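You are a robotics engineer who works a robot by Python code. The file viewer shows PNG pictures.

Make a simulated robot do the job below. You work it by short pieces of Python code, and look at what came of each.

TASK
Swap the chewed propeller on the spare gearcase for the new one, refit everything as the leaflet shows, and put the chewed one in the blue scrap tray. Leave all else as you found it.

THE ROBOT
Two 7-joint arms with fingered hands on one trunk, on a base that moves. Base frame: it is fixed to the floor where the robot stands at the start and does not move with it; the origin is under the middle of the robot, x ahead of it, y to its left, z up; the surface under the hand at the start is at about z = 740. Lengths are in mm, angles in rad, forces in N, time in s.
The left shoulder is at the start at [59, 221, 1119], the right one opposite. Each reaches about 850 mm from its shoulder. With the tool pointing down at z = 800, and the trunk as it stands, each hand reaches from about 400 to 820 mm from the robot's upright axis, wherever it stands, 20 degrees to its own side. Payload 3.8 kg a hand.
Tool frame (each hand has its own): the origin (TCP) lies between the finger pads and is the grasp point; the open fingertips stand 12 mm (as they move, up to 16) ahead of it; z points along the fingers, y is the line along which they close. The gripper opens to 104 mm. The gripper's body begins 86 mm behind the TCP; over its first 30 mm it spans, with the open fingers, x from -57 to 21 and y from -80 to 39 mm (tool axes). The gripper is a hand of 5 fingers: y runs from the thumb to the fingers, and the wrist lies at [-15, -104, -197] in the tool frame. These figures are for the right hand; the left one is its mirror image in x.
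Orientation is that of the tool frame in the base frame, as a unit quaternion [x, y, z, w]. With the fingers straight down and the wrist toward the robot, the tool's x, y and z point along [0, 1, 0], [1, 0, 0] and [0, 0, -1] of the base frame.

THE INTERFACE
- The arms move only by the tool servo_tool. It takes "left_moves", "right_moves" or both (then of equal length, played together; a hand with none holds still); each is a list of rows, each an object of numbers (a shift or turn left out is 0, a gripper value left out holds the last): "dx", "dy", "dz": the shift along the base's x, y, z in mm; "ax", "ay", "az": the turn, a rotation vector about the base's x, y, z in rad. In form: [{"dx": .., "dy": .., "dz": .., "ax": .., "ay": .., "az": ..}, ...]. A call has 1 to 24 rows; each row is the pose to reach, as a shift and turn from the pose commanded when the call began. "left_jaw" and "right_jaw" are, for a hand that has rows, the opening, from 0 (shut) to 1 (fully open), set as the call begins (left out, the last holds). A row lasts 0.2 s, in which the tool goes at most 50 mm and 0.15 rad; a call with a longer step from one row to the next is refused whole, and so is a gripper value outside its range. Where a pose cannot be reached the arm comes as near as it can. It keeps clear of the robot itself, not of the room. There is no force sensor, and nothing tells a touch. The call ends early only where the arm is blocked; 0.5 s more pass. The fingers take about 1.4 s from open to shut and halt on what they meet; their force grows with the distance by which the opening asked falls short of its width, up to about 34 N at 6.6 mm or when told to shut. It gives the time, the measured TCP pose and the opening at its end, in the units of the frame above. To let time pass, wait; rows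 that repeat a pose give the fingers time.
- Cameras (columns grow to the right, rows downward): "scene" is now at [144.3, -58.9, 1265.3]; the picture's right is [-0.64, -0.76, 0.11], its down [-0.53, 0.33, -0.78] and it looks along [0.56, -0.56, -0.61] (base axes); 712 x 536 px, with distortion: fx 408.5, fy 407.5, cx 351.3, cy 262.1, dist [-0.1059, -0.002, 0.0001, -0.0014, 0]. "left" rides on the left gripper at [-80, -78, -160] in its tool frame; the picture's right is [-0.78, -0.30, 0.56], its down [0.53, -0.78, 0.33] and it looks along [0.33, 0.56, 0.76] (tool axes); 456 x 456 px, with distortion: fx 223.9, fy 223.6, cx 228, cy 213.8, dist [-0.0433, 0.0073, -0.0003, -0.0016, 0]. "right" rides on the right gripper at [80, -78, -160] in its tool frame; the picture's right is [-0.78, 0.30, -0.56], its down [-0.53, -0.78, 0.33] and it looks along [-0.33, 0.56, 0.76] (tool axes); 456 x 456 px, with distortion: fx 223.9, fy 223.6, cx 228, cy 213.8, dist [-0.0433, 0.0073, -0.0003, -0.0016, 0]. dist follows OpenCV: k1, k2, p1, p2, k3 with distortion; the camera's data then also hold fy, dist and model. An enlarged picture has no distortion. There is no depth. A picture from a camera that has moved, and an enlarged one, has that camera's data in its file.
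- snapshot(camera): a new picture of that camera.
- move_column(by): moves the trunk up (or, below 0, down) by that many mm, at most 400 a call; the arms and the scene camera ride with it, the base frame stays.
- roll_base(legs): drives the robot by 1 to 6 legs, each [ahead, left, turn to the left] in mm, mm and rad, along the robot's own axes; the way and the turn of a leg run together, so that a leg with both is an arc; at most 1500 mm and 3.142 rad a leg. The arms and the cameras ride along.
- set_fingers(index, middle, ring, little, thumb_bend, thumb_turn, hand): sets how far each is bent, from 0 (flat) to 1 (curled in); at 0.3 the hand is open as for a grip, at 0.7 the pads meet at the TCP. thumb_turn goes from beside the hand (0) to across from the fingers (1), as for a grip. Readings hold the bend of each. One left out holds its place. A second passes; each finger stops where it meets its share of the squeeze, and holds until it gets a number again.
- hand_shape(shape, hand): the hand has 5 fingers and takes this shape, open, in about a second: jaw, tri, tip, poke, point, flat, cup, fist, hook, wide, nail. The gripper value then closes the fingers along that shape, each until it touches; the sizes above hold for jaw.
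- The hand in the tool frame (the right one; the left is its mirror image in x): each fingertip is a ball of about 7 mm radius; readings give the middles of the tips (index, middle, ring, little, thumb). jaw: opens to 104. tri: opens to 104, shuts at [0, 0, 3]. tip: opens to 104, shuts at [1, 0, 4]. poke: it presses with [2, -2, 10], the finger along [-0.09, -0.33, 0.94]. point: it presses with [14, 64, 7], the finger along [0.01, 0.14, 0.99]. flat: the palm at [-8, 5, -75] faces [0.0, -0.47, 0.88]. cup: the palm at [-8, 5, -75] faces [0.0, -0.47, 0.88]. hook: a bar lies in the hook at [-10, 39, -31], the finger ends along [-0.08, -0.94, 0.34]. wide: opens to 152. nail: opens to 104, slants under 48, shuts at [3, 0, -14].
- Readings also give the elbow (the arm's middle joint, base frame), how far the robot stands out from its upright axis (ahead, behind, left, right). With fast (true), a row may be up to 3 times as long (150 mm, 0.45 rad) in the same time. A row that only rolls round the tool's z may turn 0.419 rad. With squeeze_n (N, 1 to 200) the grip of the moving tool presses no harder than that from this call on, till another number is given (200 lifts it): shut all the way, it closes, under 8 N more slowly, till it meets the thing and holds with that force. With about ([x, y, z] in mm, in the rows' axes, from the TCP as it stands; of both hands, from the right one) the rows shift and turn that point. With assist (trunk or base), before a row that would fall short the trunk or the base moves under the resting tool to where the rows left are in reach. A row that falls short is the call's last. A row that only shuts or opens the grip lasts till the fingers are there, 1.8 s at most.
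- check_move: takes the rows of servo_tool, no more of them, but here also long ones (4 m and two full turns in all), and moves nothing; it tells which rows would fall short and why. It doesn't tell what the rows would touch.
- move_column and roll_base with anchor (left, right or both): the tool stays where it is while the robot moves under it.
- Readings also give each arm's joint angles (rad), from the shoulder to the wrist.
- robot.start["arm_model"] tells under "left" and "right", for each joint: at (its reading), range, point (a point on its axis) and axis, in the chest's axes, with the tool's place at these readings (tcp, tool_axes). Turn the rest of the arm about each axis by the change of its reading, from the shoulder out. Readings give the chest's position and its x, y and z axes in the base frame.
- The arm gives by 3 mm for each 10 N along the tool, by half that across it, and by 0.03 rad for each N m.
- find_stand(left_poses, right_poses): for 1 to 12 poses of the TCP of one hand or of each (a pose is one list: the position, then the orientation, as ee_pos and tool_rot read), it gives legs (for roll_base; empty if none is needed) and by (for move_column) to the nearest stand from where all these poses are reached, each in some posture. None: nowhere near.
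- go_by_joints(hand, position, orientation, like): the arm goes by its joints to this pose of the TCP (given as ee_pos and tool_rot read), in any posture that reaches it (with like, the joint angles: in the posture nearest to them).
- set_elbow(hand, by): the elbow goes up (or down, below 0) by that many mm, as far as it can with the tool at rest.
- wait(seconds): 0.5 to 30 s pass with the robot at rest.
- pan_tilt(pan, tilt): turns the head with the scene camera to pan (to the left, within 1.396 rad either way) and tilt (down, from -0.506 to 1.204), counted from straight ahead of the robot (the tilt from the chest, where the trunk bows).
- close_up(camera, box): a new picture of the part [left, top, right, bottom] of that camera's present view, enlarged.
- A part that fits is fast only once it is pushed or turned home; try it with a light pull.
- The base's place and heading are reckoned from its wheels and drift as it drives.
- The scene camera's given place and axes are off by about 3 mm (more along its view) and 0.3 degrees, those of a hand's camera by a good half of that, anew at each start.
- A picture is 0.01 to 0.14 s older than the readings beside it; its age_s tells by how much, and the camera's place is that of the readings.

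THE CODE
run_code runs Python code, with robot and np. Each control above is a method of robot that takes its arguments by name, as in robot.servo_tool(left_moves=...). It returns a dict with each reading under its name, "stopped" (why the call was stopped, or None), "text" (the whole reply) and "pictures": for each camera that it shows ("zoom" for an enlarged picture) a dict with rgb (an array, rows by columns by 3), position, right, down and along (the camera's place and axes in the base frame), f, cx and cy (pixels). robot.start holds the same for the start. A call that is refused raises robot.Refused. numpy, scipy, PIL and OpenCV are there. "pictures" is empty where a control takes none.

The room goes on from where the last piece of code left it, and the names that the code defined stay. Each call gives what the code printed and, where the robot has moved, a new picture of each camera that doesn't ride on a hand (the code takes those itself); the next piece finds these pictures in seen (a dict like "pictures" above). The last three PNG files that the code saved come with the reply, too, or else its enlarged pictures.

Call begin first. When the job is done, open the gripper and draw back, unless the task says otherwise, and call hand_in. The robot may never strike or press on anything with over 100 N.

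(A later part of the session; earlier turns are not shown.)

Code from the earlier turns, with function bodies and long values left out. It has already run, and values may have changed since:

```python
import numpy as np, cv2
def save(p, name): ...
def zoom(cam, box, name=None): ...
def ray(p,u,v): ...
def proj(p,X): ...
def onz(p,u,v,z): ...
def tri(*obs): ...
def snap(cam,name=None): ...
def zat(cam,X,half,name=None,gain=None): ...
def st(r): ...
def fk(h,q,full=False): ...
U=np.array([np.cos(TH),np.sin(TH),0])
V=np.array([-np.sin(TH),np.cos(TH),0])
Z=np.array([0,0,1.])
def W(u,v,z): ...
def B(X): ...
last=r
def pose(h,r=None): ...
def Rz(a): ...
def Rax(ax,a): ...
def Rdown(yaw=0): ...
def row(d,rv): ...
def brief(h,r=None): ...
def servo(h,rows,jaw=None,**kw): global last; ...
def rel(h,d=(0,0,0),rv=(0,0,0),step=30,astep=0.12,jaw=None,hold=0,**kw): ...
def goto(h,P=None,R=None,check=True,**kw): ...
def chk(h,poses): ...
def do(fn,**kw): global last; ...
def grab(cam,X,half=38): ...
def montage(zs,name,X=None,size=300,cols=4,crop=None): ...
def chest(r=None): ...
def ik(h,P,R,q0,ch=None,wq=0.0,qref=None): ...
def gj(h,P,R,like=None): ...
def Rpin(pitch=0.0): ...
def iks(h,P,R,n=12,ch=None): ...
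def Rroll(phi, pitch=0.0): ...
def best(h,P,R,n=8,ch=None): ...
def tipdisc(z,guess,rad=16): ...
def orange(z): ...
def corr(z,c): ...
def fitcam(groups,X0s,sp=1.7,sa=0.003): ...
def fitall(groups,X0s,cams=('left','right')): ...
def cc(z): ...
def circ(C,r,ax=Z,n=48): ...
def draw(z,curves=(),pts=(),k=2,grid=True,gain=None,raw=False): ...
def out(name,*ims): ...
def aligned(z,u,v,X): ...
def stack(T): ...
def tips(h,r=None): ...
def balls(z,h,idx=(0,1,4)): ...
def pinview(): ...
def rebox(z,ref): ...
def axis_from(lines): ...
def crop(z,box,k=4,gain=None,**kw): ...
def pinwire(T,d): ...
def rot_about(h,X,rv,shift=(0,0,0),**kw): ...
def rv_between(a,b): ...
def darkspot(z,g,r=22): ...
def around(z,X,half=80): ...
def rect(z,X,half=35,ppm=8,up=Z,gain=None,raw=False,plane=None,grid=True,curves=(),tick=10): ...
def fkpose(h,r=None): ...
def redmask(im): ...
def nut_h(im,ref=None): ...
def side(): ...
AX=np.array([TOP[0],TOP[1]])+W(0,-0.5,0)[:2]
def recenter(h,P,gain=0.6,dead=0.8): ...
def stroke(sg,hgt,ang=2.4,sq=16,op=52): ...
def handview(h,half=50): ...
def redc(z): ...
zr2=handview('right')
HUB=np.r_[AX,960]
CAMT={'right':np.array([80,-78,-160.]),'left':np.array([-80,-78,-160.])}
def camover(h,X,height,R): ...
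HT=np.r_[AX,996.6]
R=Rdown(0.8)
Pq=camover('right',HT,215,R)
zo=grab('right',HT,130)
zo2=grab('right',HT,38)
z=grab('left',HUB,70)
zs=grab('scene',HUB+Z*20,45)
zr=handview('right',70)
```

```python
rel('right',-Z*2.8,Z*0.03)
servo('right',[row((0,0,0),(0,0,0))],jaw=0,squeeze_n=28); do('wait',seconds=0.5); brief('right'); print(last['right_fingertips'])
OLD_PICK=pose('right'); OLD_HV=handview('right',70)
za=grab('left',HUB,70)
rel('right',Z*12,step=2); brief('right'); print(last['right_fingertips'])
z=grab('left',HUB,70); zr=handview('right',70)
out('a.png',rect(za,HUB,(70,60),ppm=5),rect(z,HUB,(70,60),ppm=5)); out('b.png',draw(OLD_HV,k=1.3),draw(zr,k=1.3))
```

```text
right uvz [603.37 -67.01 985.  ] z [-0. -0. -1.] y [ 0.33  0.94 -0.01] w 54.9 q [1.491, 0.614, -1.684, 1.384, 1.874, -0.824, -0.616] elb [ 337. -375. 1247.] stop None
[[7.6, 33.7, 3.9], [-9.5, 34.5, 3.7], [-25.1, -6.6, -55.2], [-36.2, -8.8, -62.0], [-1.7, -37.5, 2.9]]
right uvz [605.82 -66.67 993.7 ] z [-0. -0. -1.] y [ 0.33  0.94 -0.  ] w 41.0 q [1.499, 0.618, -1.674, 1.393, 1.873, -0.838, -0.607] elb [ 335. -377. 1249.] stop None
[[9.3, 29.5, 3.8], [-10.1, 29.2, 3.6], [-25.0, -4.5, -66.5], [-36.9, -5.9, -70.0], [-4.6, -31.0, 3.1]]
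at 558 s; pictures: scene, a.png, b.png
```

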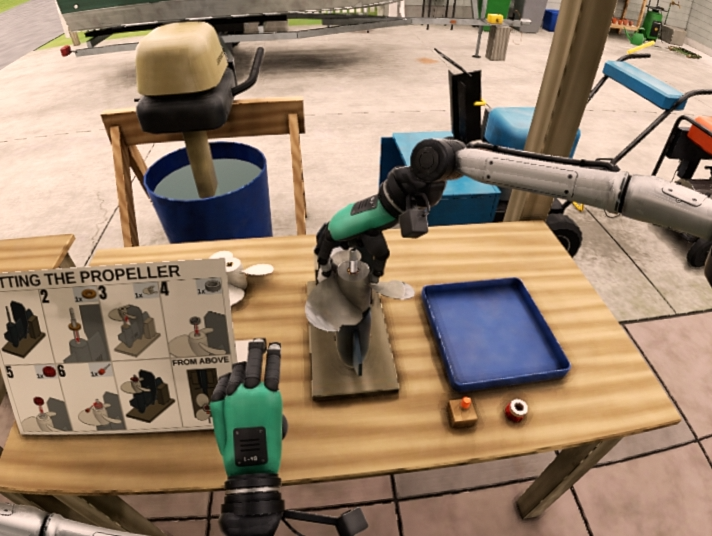

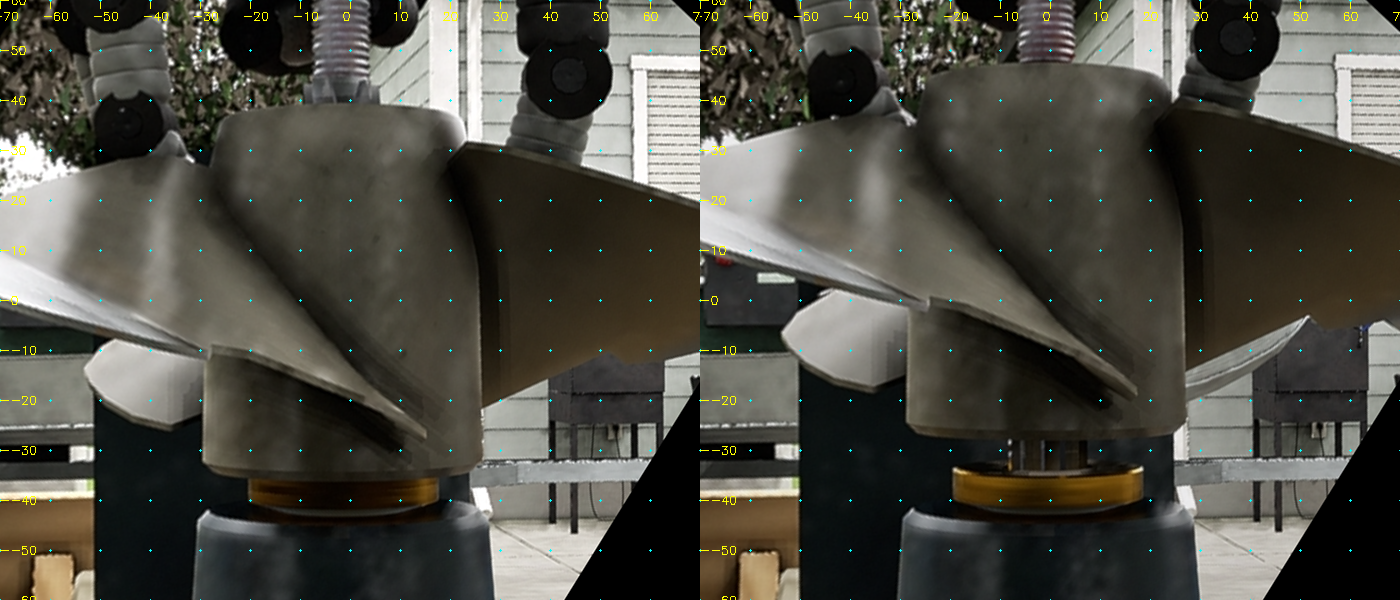

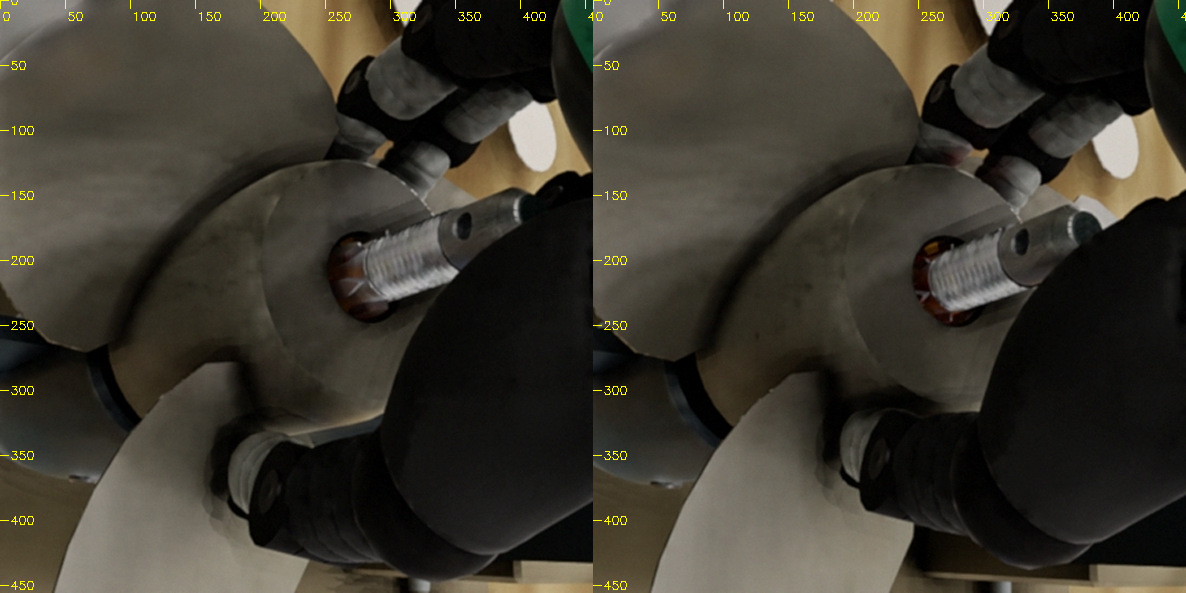

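```python
do('wait',seconds=10); brief('right'); print(last['right_fingertips'])
z2=grab('left',HUB,70); zr2=handview('right',70)
out('a.png',rect(z,HUB,(70,60),ppm=5),rect(z2,HUB,(70,60),ppm=5)); out('b.png',draw(zr,k=1.3),draw(zr2,k=1.3))
S=snap('scene'); S['cam']='scene'
for n,uv in dict(a=(424,286),b=(521,277),c=(570,366),d=(455,385)).items(): print(n,B(onz(S,*uv,762)))
```

```text
right uvz [606.4  -66.76 993.9 ] z [-0. -0. -1.] y [ 0.33  0.94 -0.  ] w 40.4 q [1.501, 0.618, -1.674, 1.391, 1.873, -0.838, -0.607] elb [ 335. -377. 1249.] stop None
[[9.3, 29.5, 3.8], [-8.6, 29.9, 4.3], [-26.0, -4.4, -66.4], [-36.9, -5.9, -70.0], [-3.3, -31.7, 2.7]]
a [ 796.85 -248.85  762.  ]
b [ 803.65 -487.94  762.  ]
c [ 551.17 -487.71  762.  ]
d [ 538.67 -248.91  762.  ]
at 568 s; pictures: scene, a.png, b.png
```

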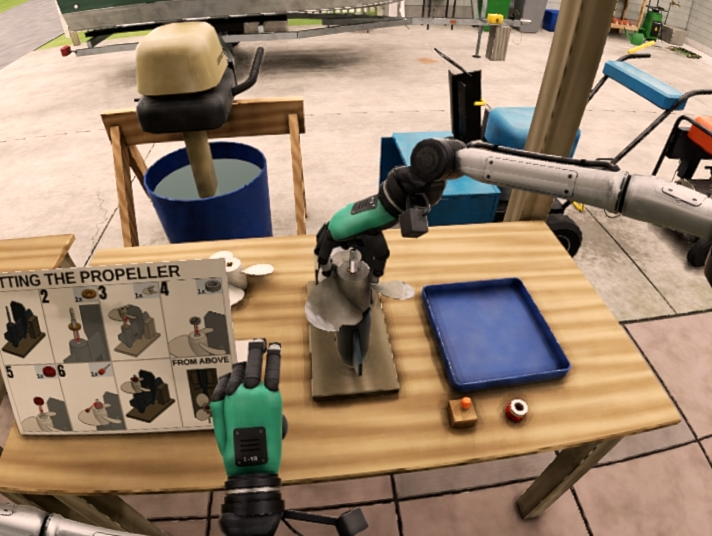

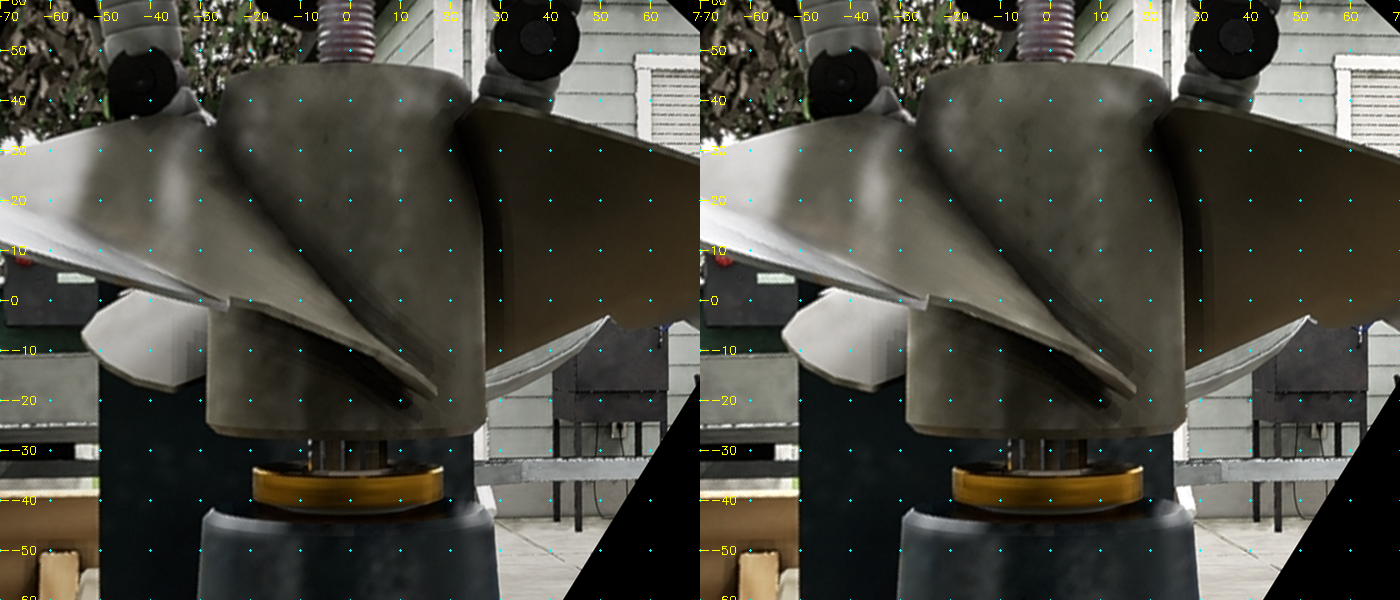

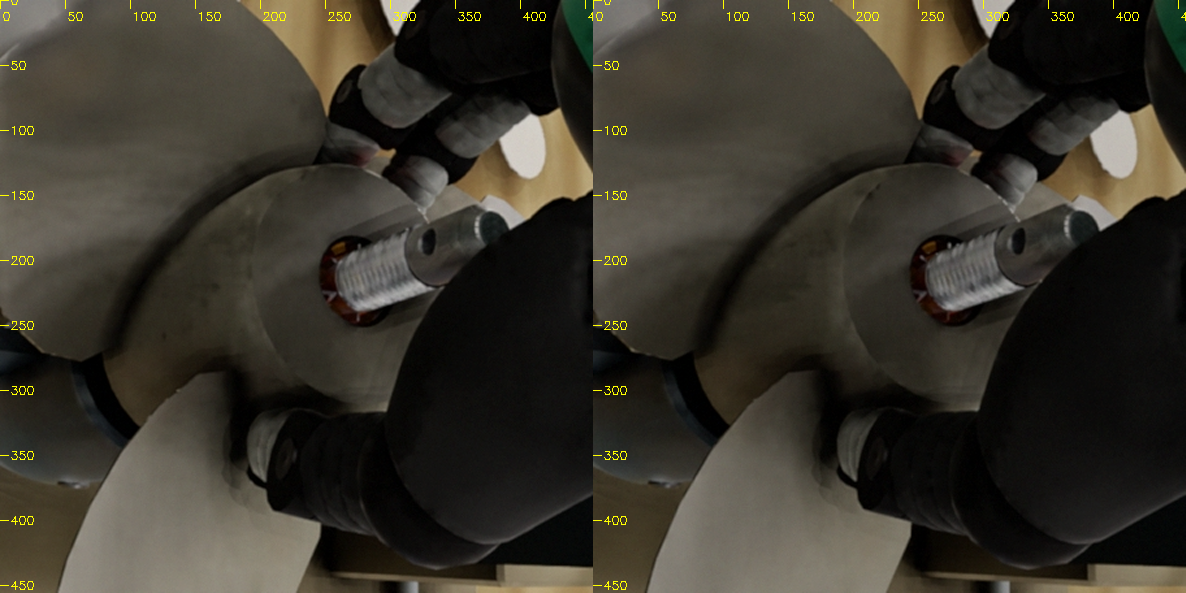

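```python
print(B(pose('right')[0]))
rel('right',U*2.0+Z*28,step=4); brief('right')
rel('right',Z*45,step=5); brief('right')
za=grab('left',np.r_[AX,990],90)
rel('right',Z*62,step=6); brief('right'); print(last['right_fingertips'])
z=grab('left',np.r_[AX,990],110); zr=handview('right',70)
out('a.png',rect(za,np.r_[AX,990],(70,90),ppm=4),rect(z,np.r_[AX,1010],(70,110),ppm=4)); out('b.png',draw(zr2,k=1.3),draw(zr,k=1.3))
```

```text
[606.4  -66.76 993.9 ]
right uvz [ 606.95  -67.08 1025.3 ] z [-0. -0. -1.] y [ 0.33  0.94 -0.  ] w 40.4 q [1.552, 0.628, -1.665, 1.405, 1.897, -0.878, -0.59] elb [ 333. -379. 1266.] stop None
right uvz [ 606.34  -65.81 1070.1 ] z [-0. -0. -1.] y [ 0.33  0.94 -0.  ] w 40.5 q [1.609, 0.639, -1.623, 1.426, 1.906, -0.955, -0.548] elb [ 332. -381. 1285.] stop None
right uvz [ 606.35  -63.98 1131.6 ] z [-0. -0. -1.] y [ 0.33  0.94 -0.  ] w 40.4 q [1.695, 0.63, -1.578, 1.408, 1.944, -1.056, -0.517] elb [ 333. -379. 1309.] stop None
[[9.9, 30.1, 4.5], [-8.7, 29.5, 3.7], [-26.0, -4.4, -66.4], [-36.9, -5.9, -70.0], [-3.4, -30.8, 3.3]]
at 575 s; pictures: scene, a.png, b.png
```

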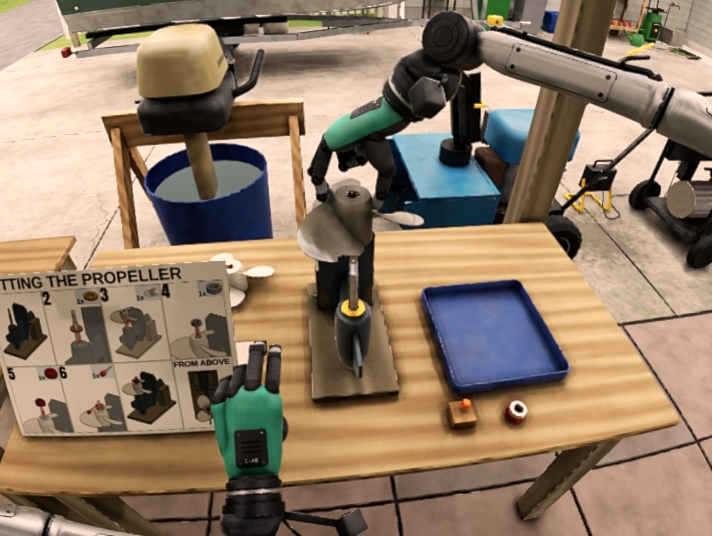

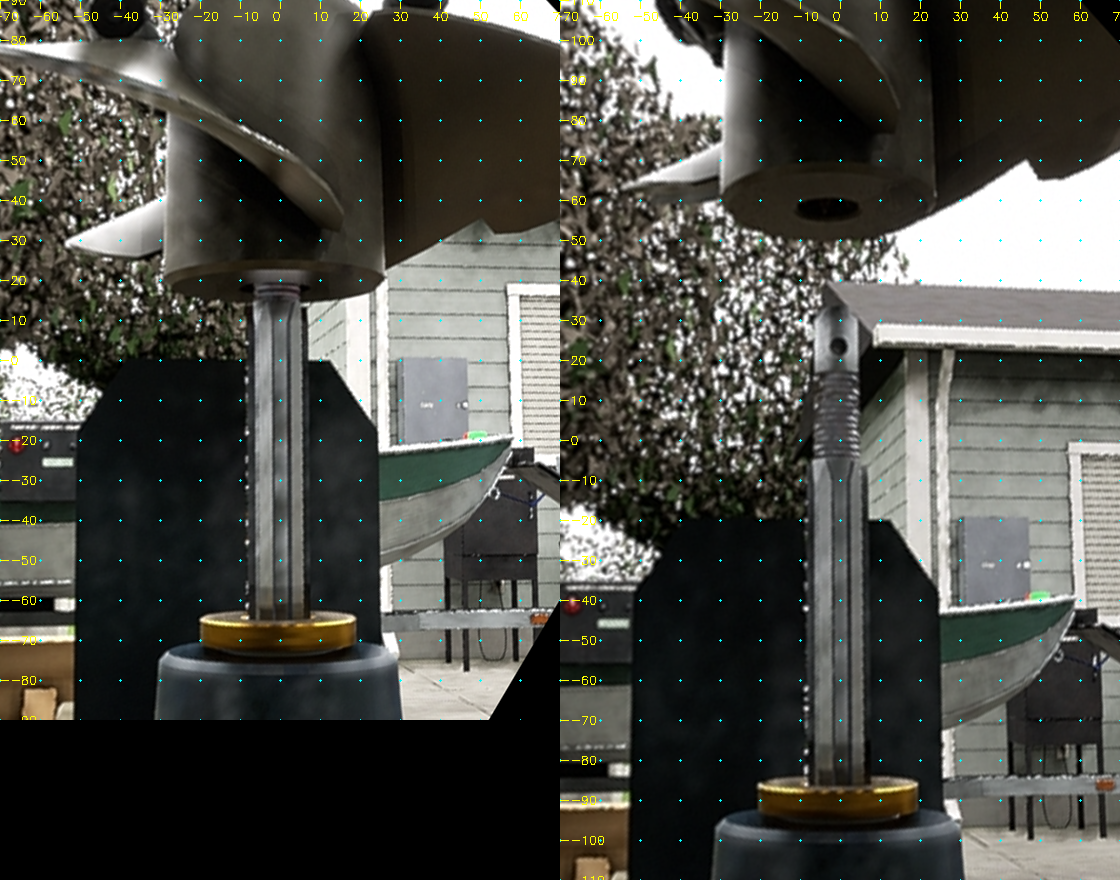

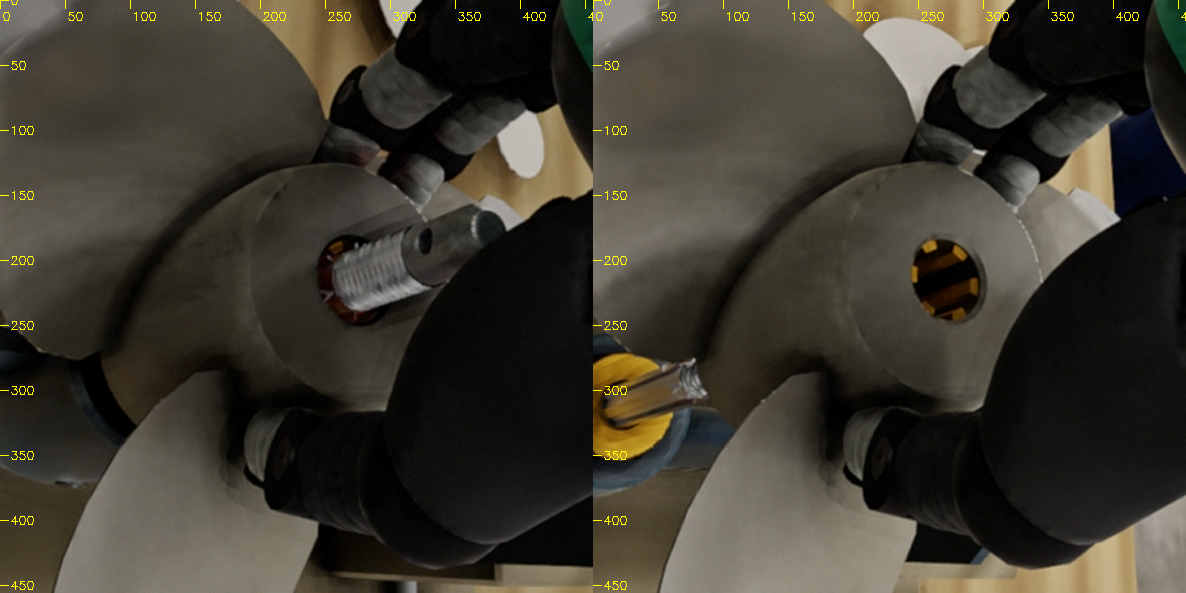

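```python
P,R=pose('right'); OLD_UP=(P,R); zh=grab('right',P+Z*11,38); OLD_ZH=zh
out('b.png',rect(zh,P+Z*10.7,(30,30),ppm=12,plane=(-V,U),gain=2.3))
goto('right',W(660,-368,1125),None,step=25); brief('right')
goto('right',W(664,-368,825),None,step=25); do('wait',seconds=0.5); brief('right'); print(last['right_fingertips'])
zs=grab('scene',W(664,-368,780),80); out('a.png',draw(zs,k=1.3))
```

```text
right uvz [ 660.5  -370.16 1124.9 ] z [-0. -0. -1.] y [ 0.33  0.94 -0.01] w 40.4 q [1.656, 0.731, -1.491, 0.611, 2.121, -1.522, -1.333] elb [ 319. -405. 1292.] stop None
right uvz [ 662.   -370.42  945.6 ] z [-0.   -0.01 -1.  ] y [ 0.34  0.94 -0.01] w 40.1 q [1.347, 0.494, -1.412, 0.185, 2.145, -1.384, -1.677] elb [ 346. -345. 1214.] stop None
[[9.3, 29.9, 4.1], [-8.3, 28.9, 4.0], [-26.0, -4.4, -66.4], [-36.9, -5.9, -70.0], [-2.7, -31.4, 2.5]]
at 581 s; pictures: scene, b.png, a.png
```

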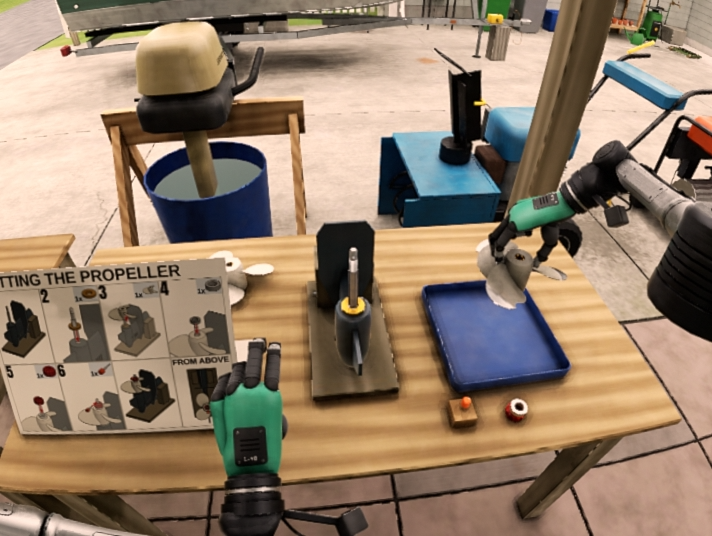

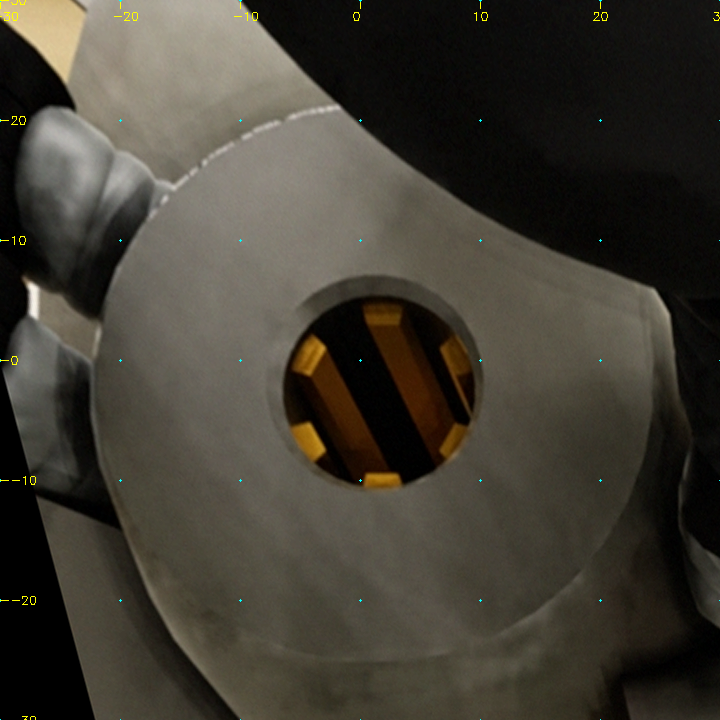

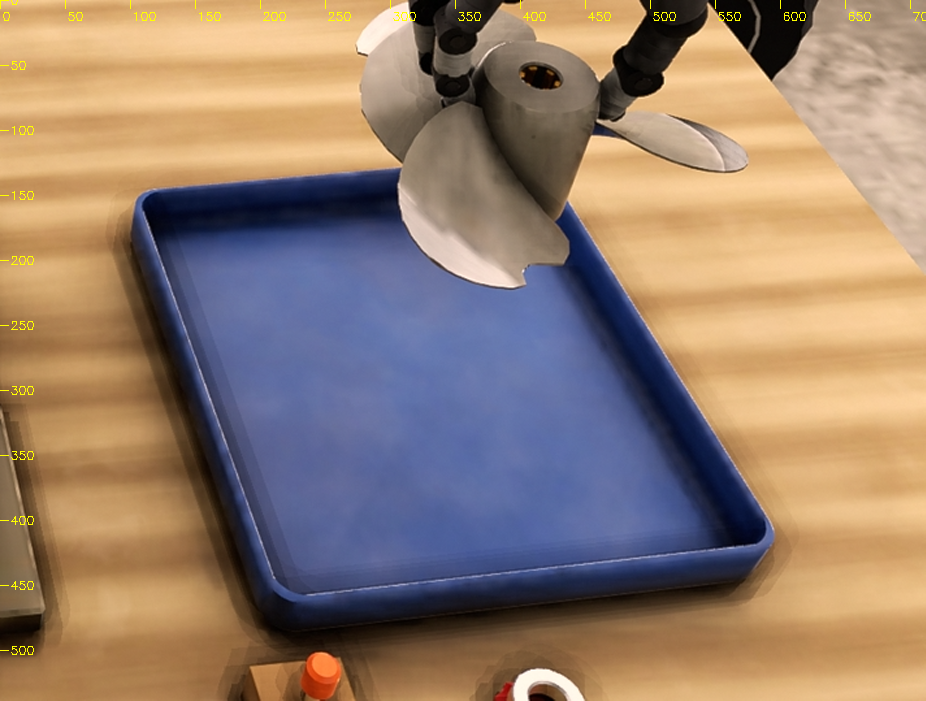

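```python
def servo(h,rows,jaw=None,**kw):
    global last
    a={h+'_moves':rows}
    if jaw is not None: a[h+'_jaw']=float(jaw)
    last=robot.servo_tool(**a,**kw)
    if last['stopped']: print('STOPPED:',last['stopped'])
    extra=[l for l in last['text'].split('\n') if not any(l.startswith(k) for k in ('t:','left_','right_','trunk travel','robot x','stands out','chest','head pan'))]
    if extra: print('NOTE:',extra); last['stopped']=last['stopped'] or ('short' in ' '.join(extra) and 'short') or None
    return last
print(ik('right',W(664,-368,803),Rdown(-0.1),last['right_joint angles']))
goto('right',W(655,-368,960),Rdown(-0.1),astep=0.1); brief('right')
goto('right',W(664,-368,822),None,step=20); do('wait',seconds=0.5); brief('right'); print(last['right_fingertips'])
zs=grab('scene',W(664,-368,780),80); out('a.png',draw(zs,k=1.3))
```

```text
(array([ 1.98,  0.5 , -2.57,  1.43, -0.53, -0.13, -3.  ]), np.float64(500.22186970189864), np.float64(0.0), array([ 178.4 , -456.63, 1353.26]))
NOTE: ["right joints allow a turn about the tool's z of: [1.92, -1.396]"]
right uvz [ 653.47 -364.47  961.2 ] z [ 0. -0. -1.] y [ 0.99 -0.1   0.  ] w 40.1 q [1.541, 1.054, -1.833, 1.475, 1.093, -0.733, 0.801] elb [ 250. -473. 1259.] stop None
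NOTE: ["right joints allow a turn about the tool's z of: [1.396, 0.0]"]
right uvz [ 663.37 -369.01  823.8 ] z [ 0. -0. -1.] y [ 0.99 -0.1   0.  ] w 40.1 q [1.283, 0.824, -1.892, 1.107, 1.019, -0.44, 0.887] elb [ 288. -428. 1202.] stop None
[[9.3, 29.9, 4.1], [-8.9, 29.0, 4.2], [-26.0, -4.4, -66.4], [-36.9, -5.9, -70.0], [-1.6, -30.5, 3.7]]
at 587 s; pictures: scene, a.png
```

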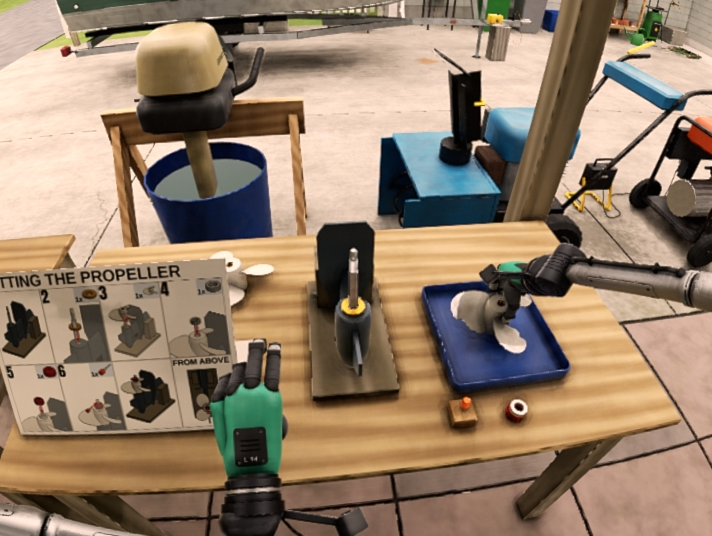

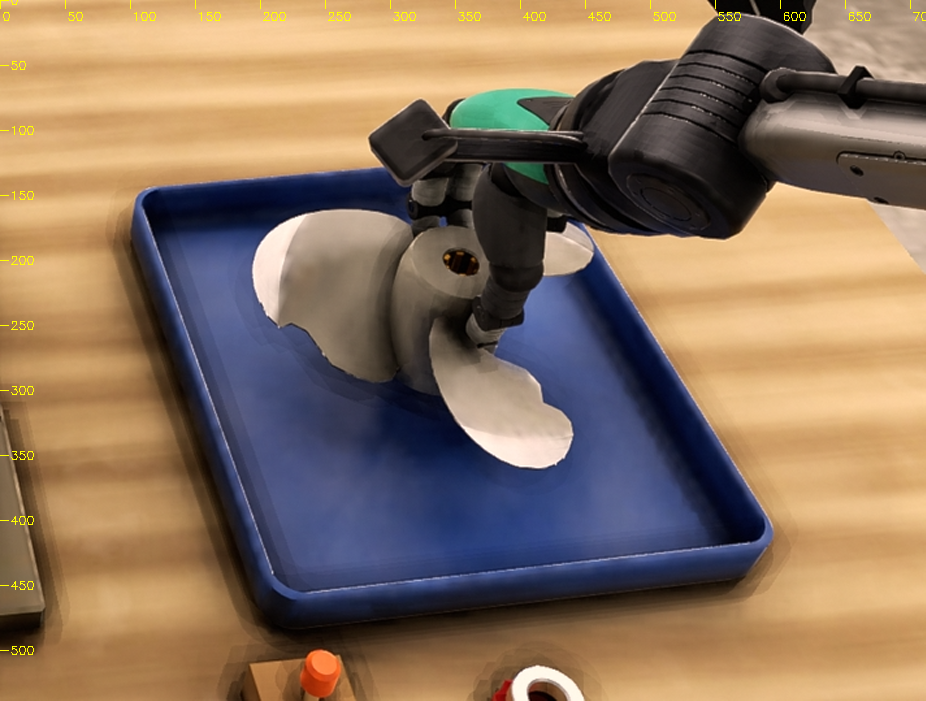

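```python
def servo(h,rows,jaw=None,**kw):
    global last
    a={h+'_moves':rows}
    if jaw is not None: a[h+'_jaw']=float(jaw)
    last=robot.servo_tool(**a,**kw)
    if last['stopped']: print('STOPPED:',last['stopped'])
    extra=[l for l in last['text'].split('\n') if not any(l.startswith(k) for k in ('t:','left_','right_','trunk travel','robot x','stands out','chest','head pan')) and 'joints allow a turn' not in l]
    if extra: print('NOTE:',extra); last['stopped']=last['stopped'] or ('short' in ' '.join(extra) and 'short') or None
    return last
def zm(h): return 0.5*(pose(h)[0][2]+fkpose(h)[0][2])
def touch_down(h,maxd,step=2.0,lag=2.2):
    z0=zm(h); c=0; log=[]
    while c<maxd:
        rel(h,-Z*step); c+=step; l=c-(z0-zm(h)); log.append((c,round(zm(h),1),round(l,1)))
        if l>lag: break
    print([tuple(float(x) for x in t) for t in log]); return l
rel('right',-Z*12,step=4)
lag=touch_down('right',16)
zs=grab('scene',W(664,-368,780),60); out('a.png',draw(zs,k=1.3))
```

```text
[(2.0, 807.7, -1.5), (4.0, 805.2, -2.0), (6.0, 804.5, -0.8), (8.0, 803.5, 0.3), (10.0, 803.4, 2.2), (12.0, 802.8, 3.5)]
at 591 s; pictures: scene, a.png
```

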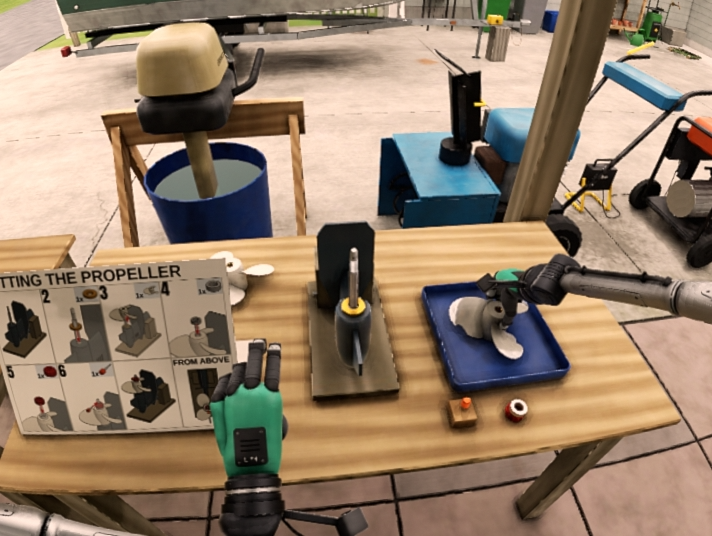

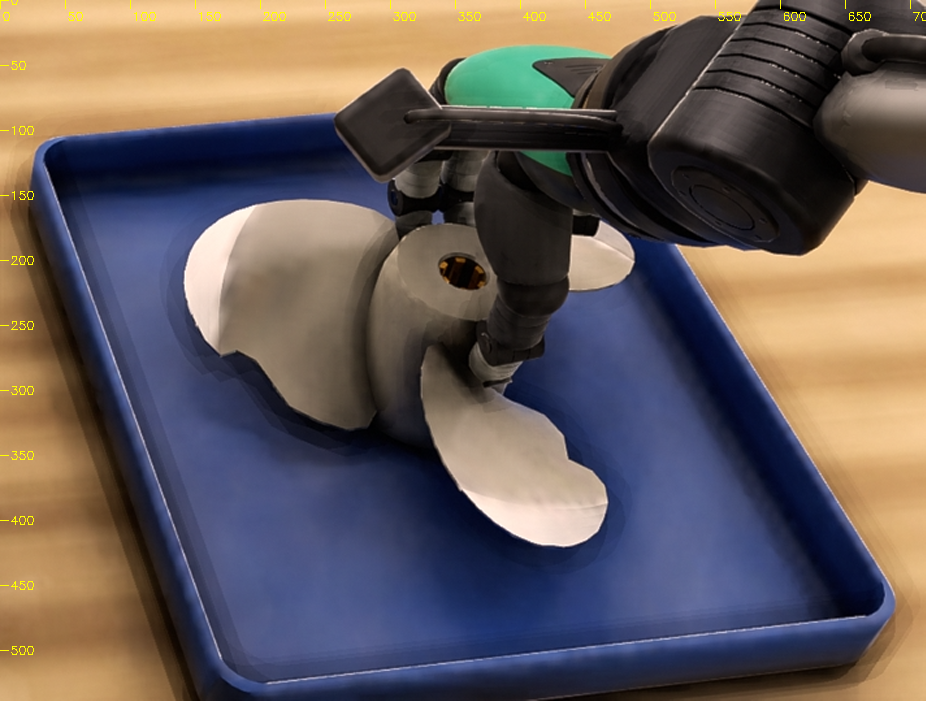

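```python
rel('right',Z*3.5)
servo('right',[row((0,0,0),(0,0,0))],jaw=66/104); brief('right')
rel('right',Z*30,step=6); rel('right',Z*120,step=30)
goto('right',W(560,-330,1100),Rdown(0.5)); brief('right')
zs=grab('scene',W(664,-368,780),80); out('a.png',draw(zs,k=1.1))
WT=np.r_[AX,922]
z=grab('left',WT,45); out('b.png',rect(z,WT,(40,30),ppm=10))
```

```text
right uvz [ 664.36 -368.5   801.1 ] z [ 0. -0. -1.] y [ 0.99 -0.1   0.  ] w 70.3 q [1.23, 0.773, -1.883, 1.018, 1.035, -0.396, 0.867] elb [ 292. -414. 1188.] stop None
right uvz [ 561.79 -329.42 1099.5 ] z [ 0. -0. -1.] y [0.88 0.48 0.  ] w 67.3 q [1.733, 1.365, -1.667, 1.826, 1.628, -0.949, -0.044] elb [ 168. -513. 1288.] stop None
at 599 s; pictures: scene, a.png, b.png
```

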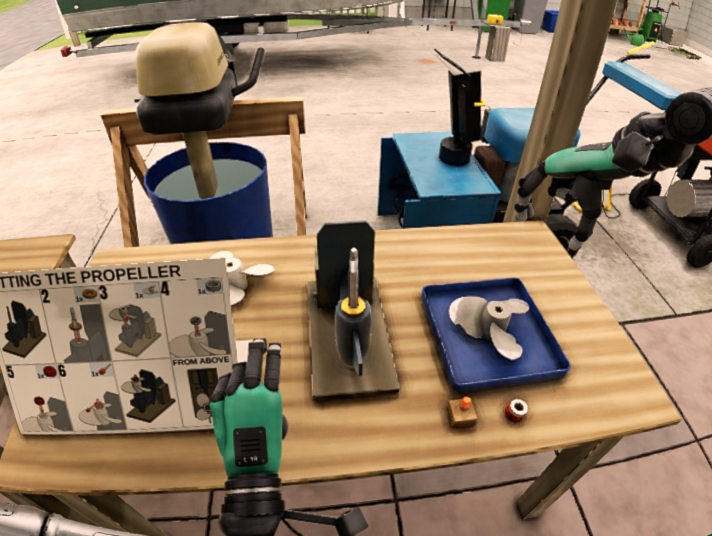

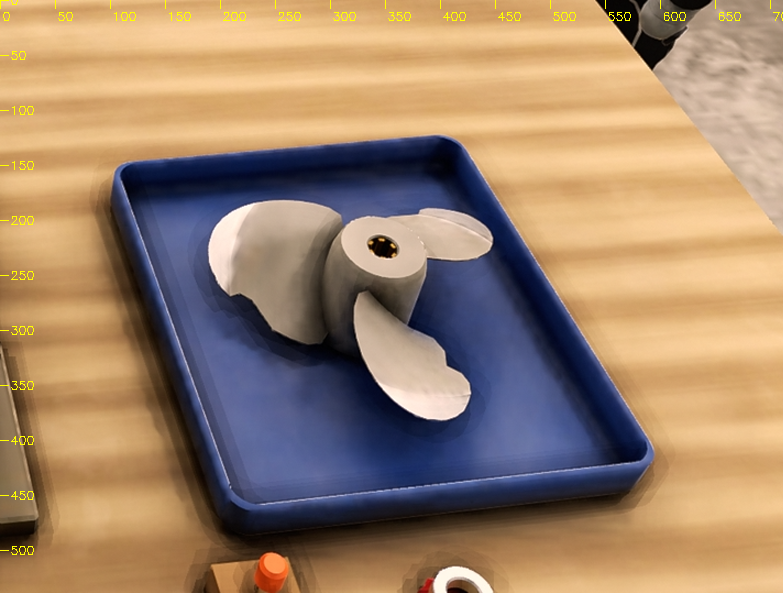

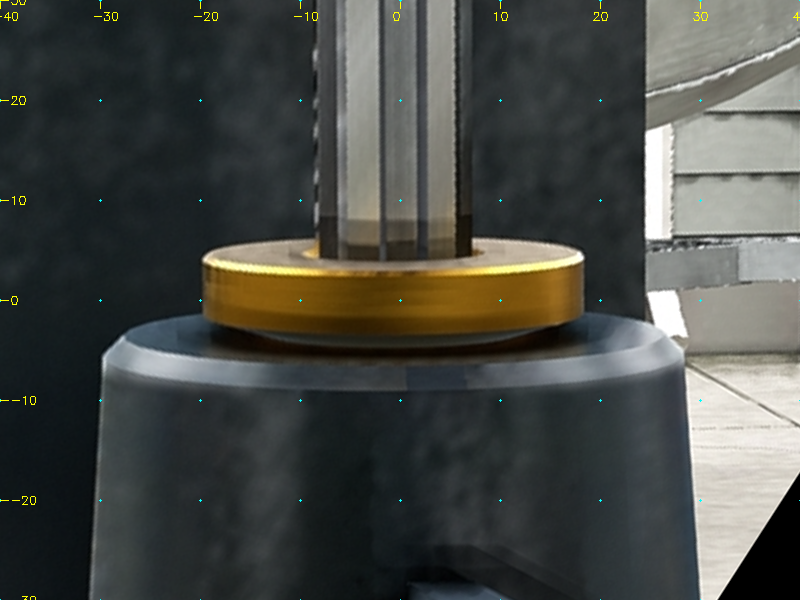

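```python
goto('left',W(440,60,1120),None); 
goto('left',W(520,130,1150),Rdown(-0.3)); brief('left')
goto('left',W(700,200,1130),Rdown(0.0)); do('wait',seconds=0.5); brief('left')
NP=W(854,179,812)
zn1=grab('left',NP,75)
out('a.png',rect(zn1,NP,(110,110),ppm=4,plane=(-V,U))); snap('left','b.png')
```

```text
NOTE: ['left hand out of reach, approached as far as the arm can: row 2 (row 2: joint 4 at its end (1 is at the shoulder); short by 8.0 mm and 0.105 rad)']
left uvz [ 451.29   66.09 1122.4 ] z [ 0.89 -0.01 -0.45] y [ 0.45 -0.03  0.89] w 33.3 q [0.991, 0.86, -1.759, 2.508, -0.934, -1.679, 1.578] elb [ 252.  415. 1156.] stop short
NOTE: ['left hand out of reach, approached as far as the arm can: row 1 (row 1: joint 4 at its end (1 is at the shoulder); short by 18.0 mm and 0.07 rad)']
left uvz [ 461.02   69.25 1120.9 ] z [ 0.88 -0.01 -0.48] y [ 0.48 -0.03  0.88] w 33.3 q [1.031, 0.88, -1.749, 2.512, -0.852, -1.66, 1.592] elb [ 252.  417. 1163.] stop None
at 602 s; pictures: scene, a.png, b.png
```

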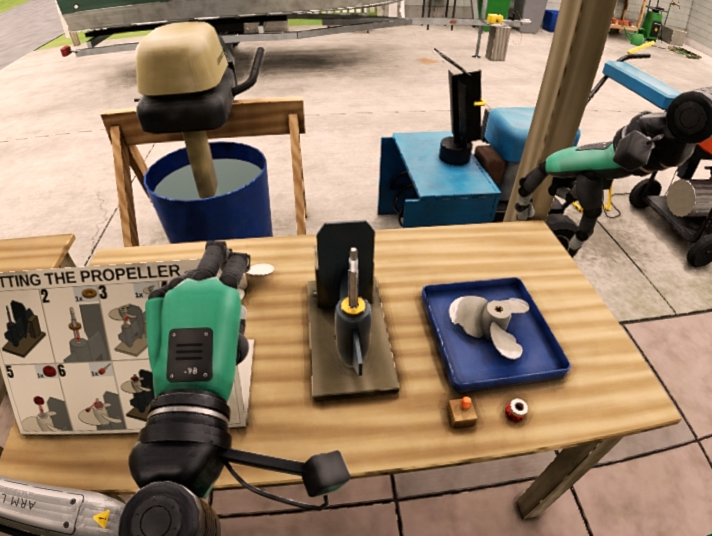

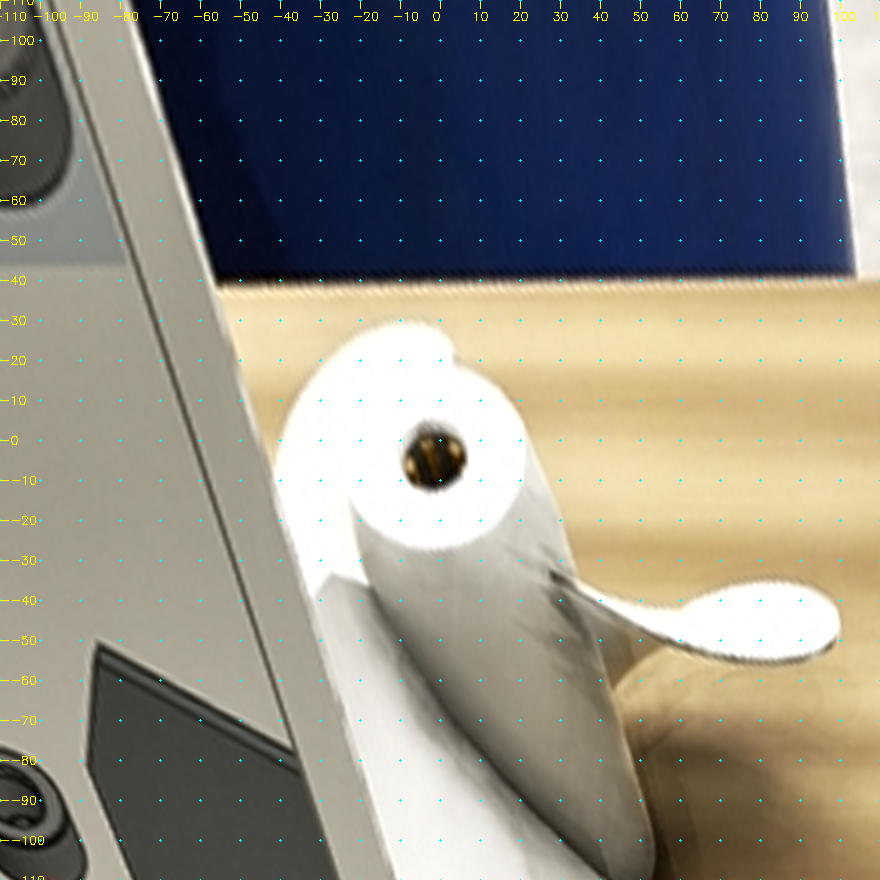

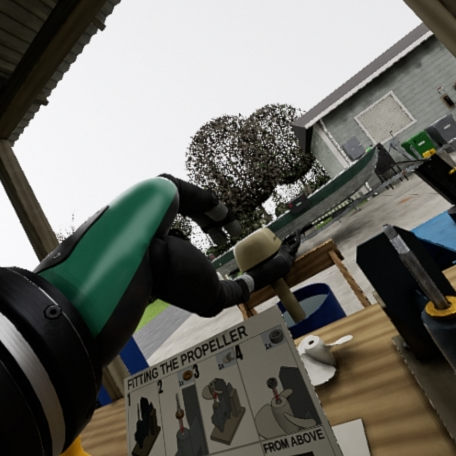

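```python
rel('left',W(90,0,20)); brief('left')
goto('left',W(620,110,1150),Rdown(-0.2)); brief('left')
goto('left',W(700,200,1130),Rdown(0.0)); do('wait',seconds=0.5); brief('left')
zn1=grab('left',NP,75)
out('a.png',rect(zn1,NP,(110,110),ppm=4,plane=(-V,U))); snap('left','b.png')
```

```text
left uvz [ 553.01   69.89 1142.8 ] z [ 0.88 -0.01 -0.48] y [ 0.48 -0.03  0.88] w 33.3 q [1.14, 0.857, -1.592, 2.309, -0.625, -1.45, 1.637] elb [ 268.  414. 1185.] stop None
left uvz [ 619.19  109.84 1148.5 ] z [-0.    0.01 -1.  ] y [ 0.98 -0.2  -0.01] w 33.3 q [1.536, 0.749, -1.309, 1.719, 1.114, -1.325, 0.763] elb [ 310.  388. 1274.] stop None
left uvz [ 700.48  200.69 1129.8 ] z [ 0.   -0.01 -1.  ] y [ 1.   -0.01  0.  ] w 33.3 q [1.501, 0.723, -1.292, 1.374, 1.075, -1.232, 0.654] elb [ 317.  380. 1266.] stop None
at 608 s; pictures: scene, a.png, b.png
```

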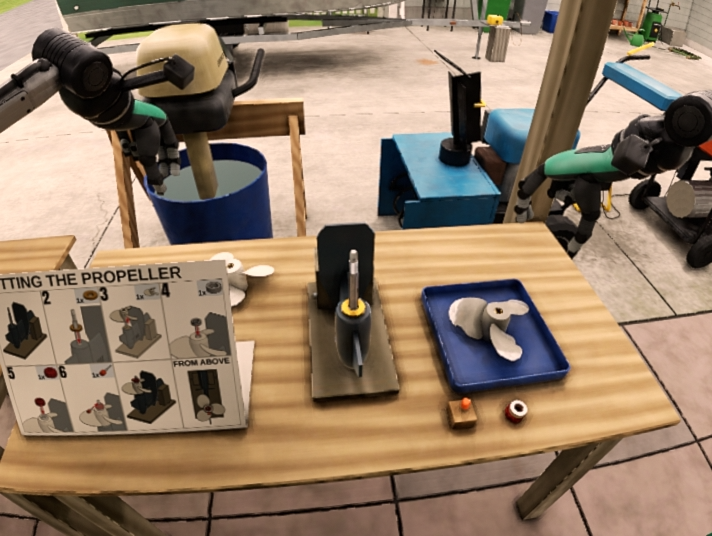

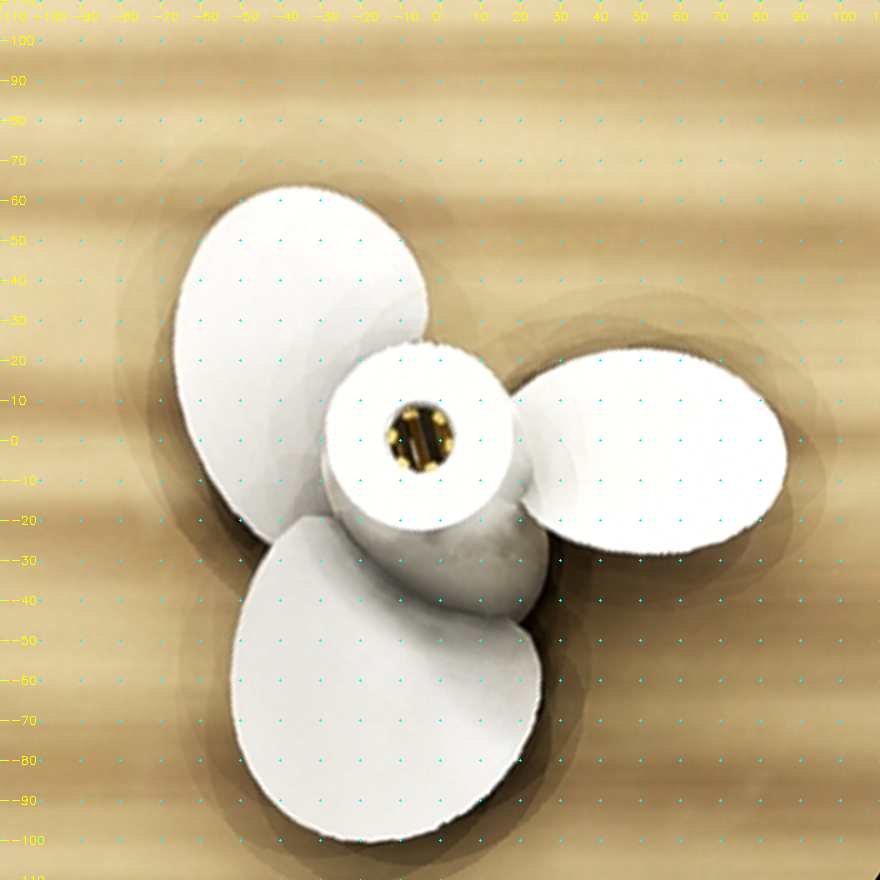

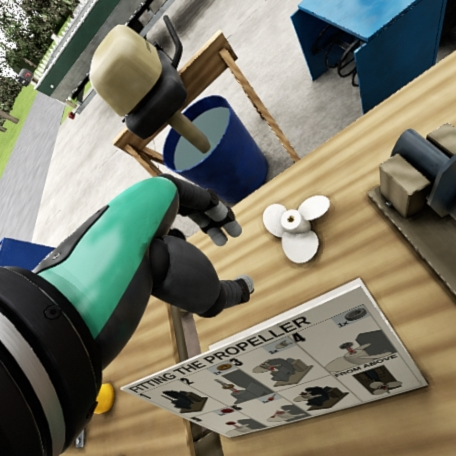

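```python
Lp=snap('left'); Lp['cam']='left'; S=snap('scene')
A_,e=tri((cc(Lp),360,279),(S,224,260)); print(B(A_),e)
print(B(onz(cc(Lp),122,388,A_[2])))
LE=(B(A_)[0],A_[2])
def clear_leaflet(h,q,ch):
    C,CA=ch; pts=fk(h,q,True)[2]; E=B(C+CA@pts[3]); Wr=B(C+CA@pts[5])
    t=np.linspace(0,1,50)[:,None]; L_=E+(Wr-E)*t
    d=np.sqrt((L_[:,0]-LE[0])**2+(L_[:,2]-LE[1])**2+np.maximum(0,130-L_[:,1])**2); return d.min()
C,CA=chest(); print(B(C), last['robot x, y, heading'])
for du,dv,dz in ((140,0,0),(180,0,0),(180,-50,0),(200,-50,50),(200,-50,0)):
    ch=(C+W(du,dv,dz),CA)
    q,err,mg,el=ik('left',W(855,184,802),Rdown(-0.5),[1.3,0.5,-1.5,1.0,1.1,-0.8,0.4],ch)
    print(du,dv,dz,q,round(err,1),round(mg,2),B(el).round(),round(clear_leaflet('left',q,ch)))
```

```text
[ 654.9   129.67 1002.38] [4.22, 4.22]
[ 649.58  544.46 1002.38]
[  40.09  -10.73 1283.6 ] [50.4, -32.6, -0.377]
140 0 0 [ 1.05  0.22 -1.12  0.34  1.53 -0.6  -0.7 ] 0.0 0.3 [ 473.  248. 1141.] 47
180 0 0 [ 0.98  0.51 -1.31  0.88  1.33 -0.55 -0.23] 0.0 0.85 [ 481.  330. 1132.] 45
180 -50 0 [ 0.95  0.56 -1.23  0.83  1.46 -0.58 -0.44] 0.0 0.8 [ 473.  294. 1132.] 44
200 -50 50 [ 0.85  0.5  -1.17  0.73  1.5  -0.51 -0.57] 0.0 0.7 [ 484.  278. 1159.] 53
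200 -50 0 [ 0.93  0.66 -1.28  0.99  1.4  -0.55 -0.31] 0.0 0.95 [ 479.  317. 1135.] 46
at 608 s; pictures: none, as the robot has not moved
```

```python
for du,dv,dz in ((200,-50,0),(200,-50,50),(230,-30,50),(230,-30,90)):
    ch=(C+W(du,dv,dz),CA)
    for q3 in (-1.7,-2.0,-2.3):
        qr=np.array([1.4,0.6,q3,1.0,1.8,-0.4,-0.3])
        q,err,mg,el=ik('left',W(855,184,802),Rdown(-0.5),qr,ch,qref=qr)
        print(du,dv,dz,q,round(err,1),round(mg,2),B(el).round(),round(clear_leaflet('left',q,ch)))
St=robot.start['pictures']['scene']
print('right leg foot',B(onz(St,462,498,0)))
print('left feet',B(onz(S,118,535,0)))
```

```text
200 -50 0 [ 1.2   0.66 -1.81  0.99  1.78 -0.36 -0.32] 0.0 0.76 [ 504.  318. 1179.] 62
200 -50 0 [ 1.25  0.65 -1.92  0.99  1.9  -0.32 -0.35] 0.0 0.64 [ 510.  316. 1188.] 65
200 -50 0 [ 1.29  0.63 -2.01  0.99  2.   -0.29 -0.39] 0.0 0.55 [ 514.  313. 1195.] 68
200 -50 50 [ 1.03  0.53 -1.63  0.73  1.91 -0.37 -0.61] 0.0 0.7 [ 502.  283. 1186.] 64
200 -50 50 [ 1.06  0.53 -1.72  0.73  2.02 -0.35 -0.64] 0.1 0.7 [ 506.  283. 1192.] 65
200 -50 50 [ 1.09  0.52 -1.8   0.73  2.12 -0.33 -0.68] 0.1 0.7 [ 509.  282. 1196.] 67
230 -30 50 [ 1.14  0.62 -1.89  1.    1.7  -0.23 -0.19] 0.0 0.67 [ 531.  328. 1210.] 74
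230 -30 50 [ 1.19  0.6  -2.01  1.    1.83 -0.19 -0.23] 0.0 0.55 [ 539.  325. 1220.] 77
230 -30 50 [ 1.23  0.59 -2.09  1.    1.93 -0.16 -0.28] 0.0 0.48 [ 543.  322. 1225.] 79
230 -30 90 [ 0.96  0.51 -1.67  0.77  1.87 -0.27 -0.54] 0.0 0.73 [ 523.  299. 1210.] 72
230 -30 90 [ 0.99  0.51 -1.75  0.77  1.96 -0.24 -0.58] 0.1 0.73 [ 527.  298. 1214.] 74
230 -30 90 [ 1.02  0.5  -1.82  0.77  2.05 -0.23 -0.61] 0.1 0.73 [ 530.  297. 1218.] 75
right leg foot [ 467.19 -616.2     0.  ]
left feet [519.86 683.6    0.  ]
at 608 s; pictures: none, as the robot has not moved
```

```python
goto('right',W(440,-380,1020),Rdown(1.9)); brief('right')
Ra=snap('right'); Ra['cam']='right'
do('move_column',by=40); 
do('roll_base',legs=[[120,-30,0]]); st(last)
Rb=snap('right'); Rb['cam']='right'
out('a.png',draw(Ra,k=1.5),draw(Rb,k=1.5))
```

```text
right uvz [ 438.6  -379.56 1020.7 ] z [-0.  0. -1.] y [-0.32  0.95  0.  ] w 67.3 q [1.491, 1.384, -1.623, 1.595, 2.187, -1.511, -1.758] elb [ 163. -516. 1274.] stop None
t 613.8 stopped None
left [824.4, -146.8, 1169.4] [0.829, 0.56, 0.0, 0.001] w 33.3 q [1.173, 0.552, -0.77, 1.346, 0.745, -1.435, 0.478] elb [524.5, 132.1, 1240.9]
right [367.9, -587.6, 1060.2] [0.025, 1.0, 0.0, -0.002] w 67.3 q [0.801, 1.304, -0.824, 1.566, 2.023, -1.641, -1.686] elb [61.4, -600.6, 1270.8]
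base [152.2, -105.3, -0.377] chest [130.8, -96.6, 1324.9] [-394.0, 62.0]
at 614 s; pictures: scene, a.png
```

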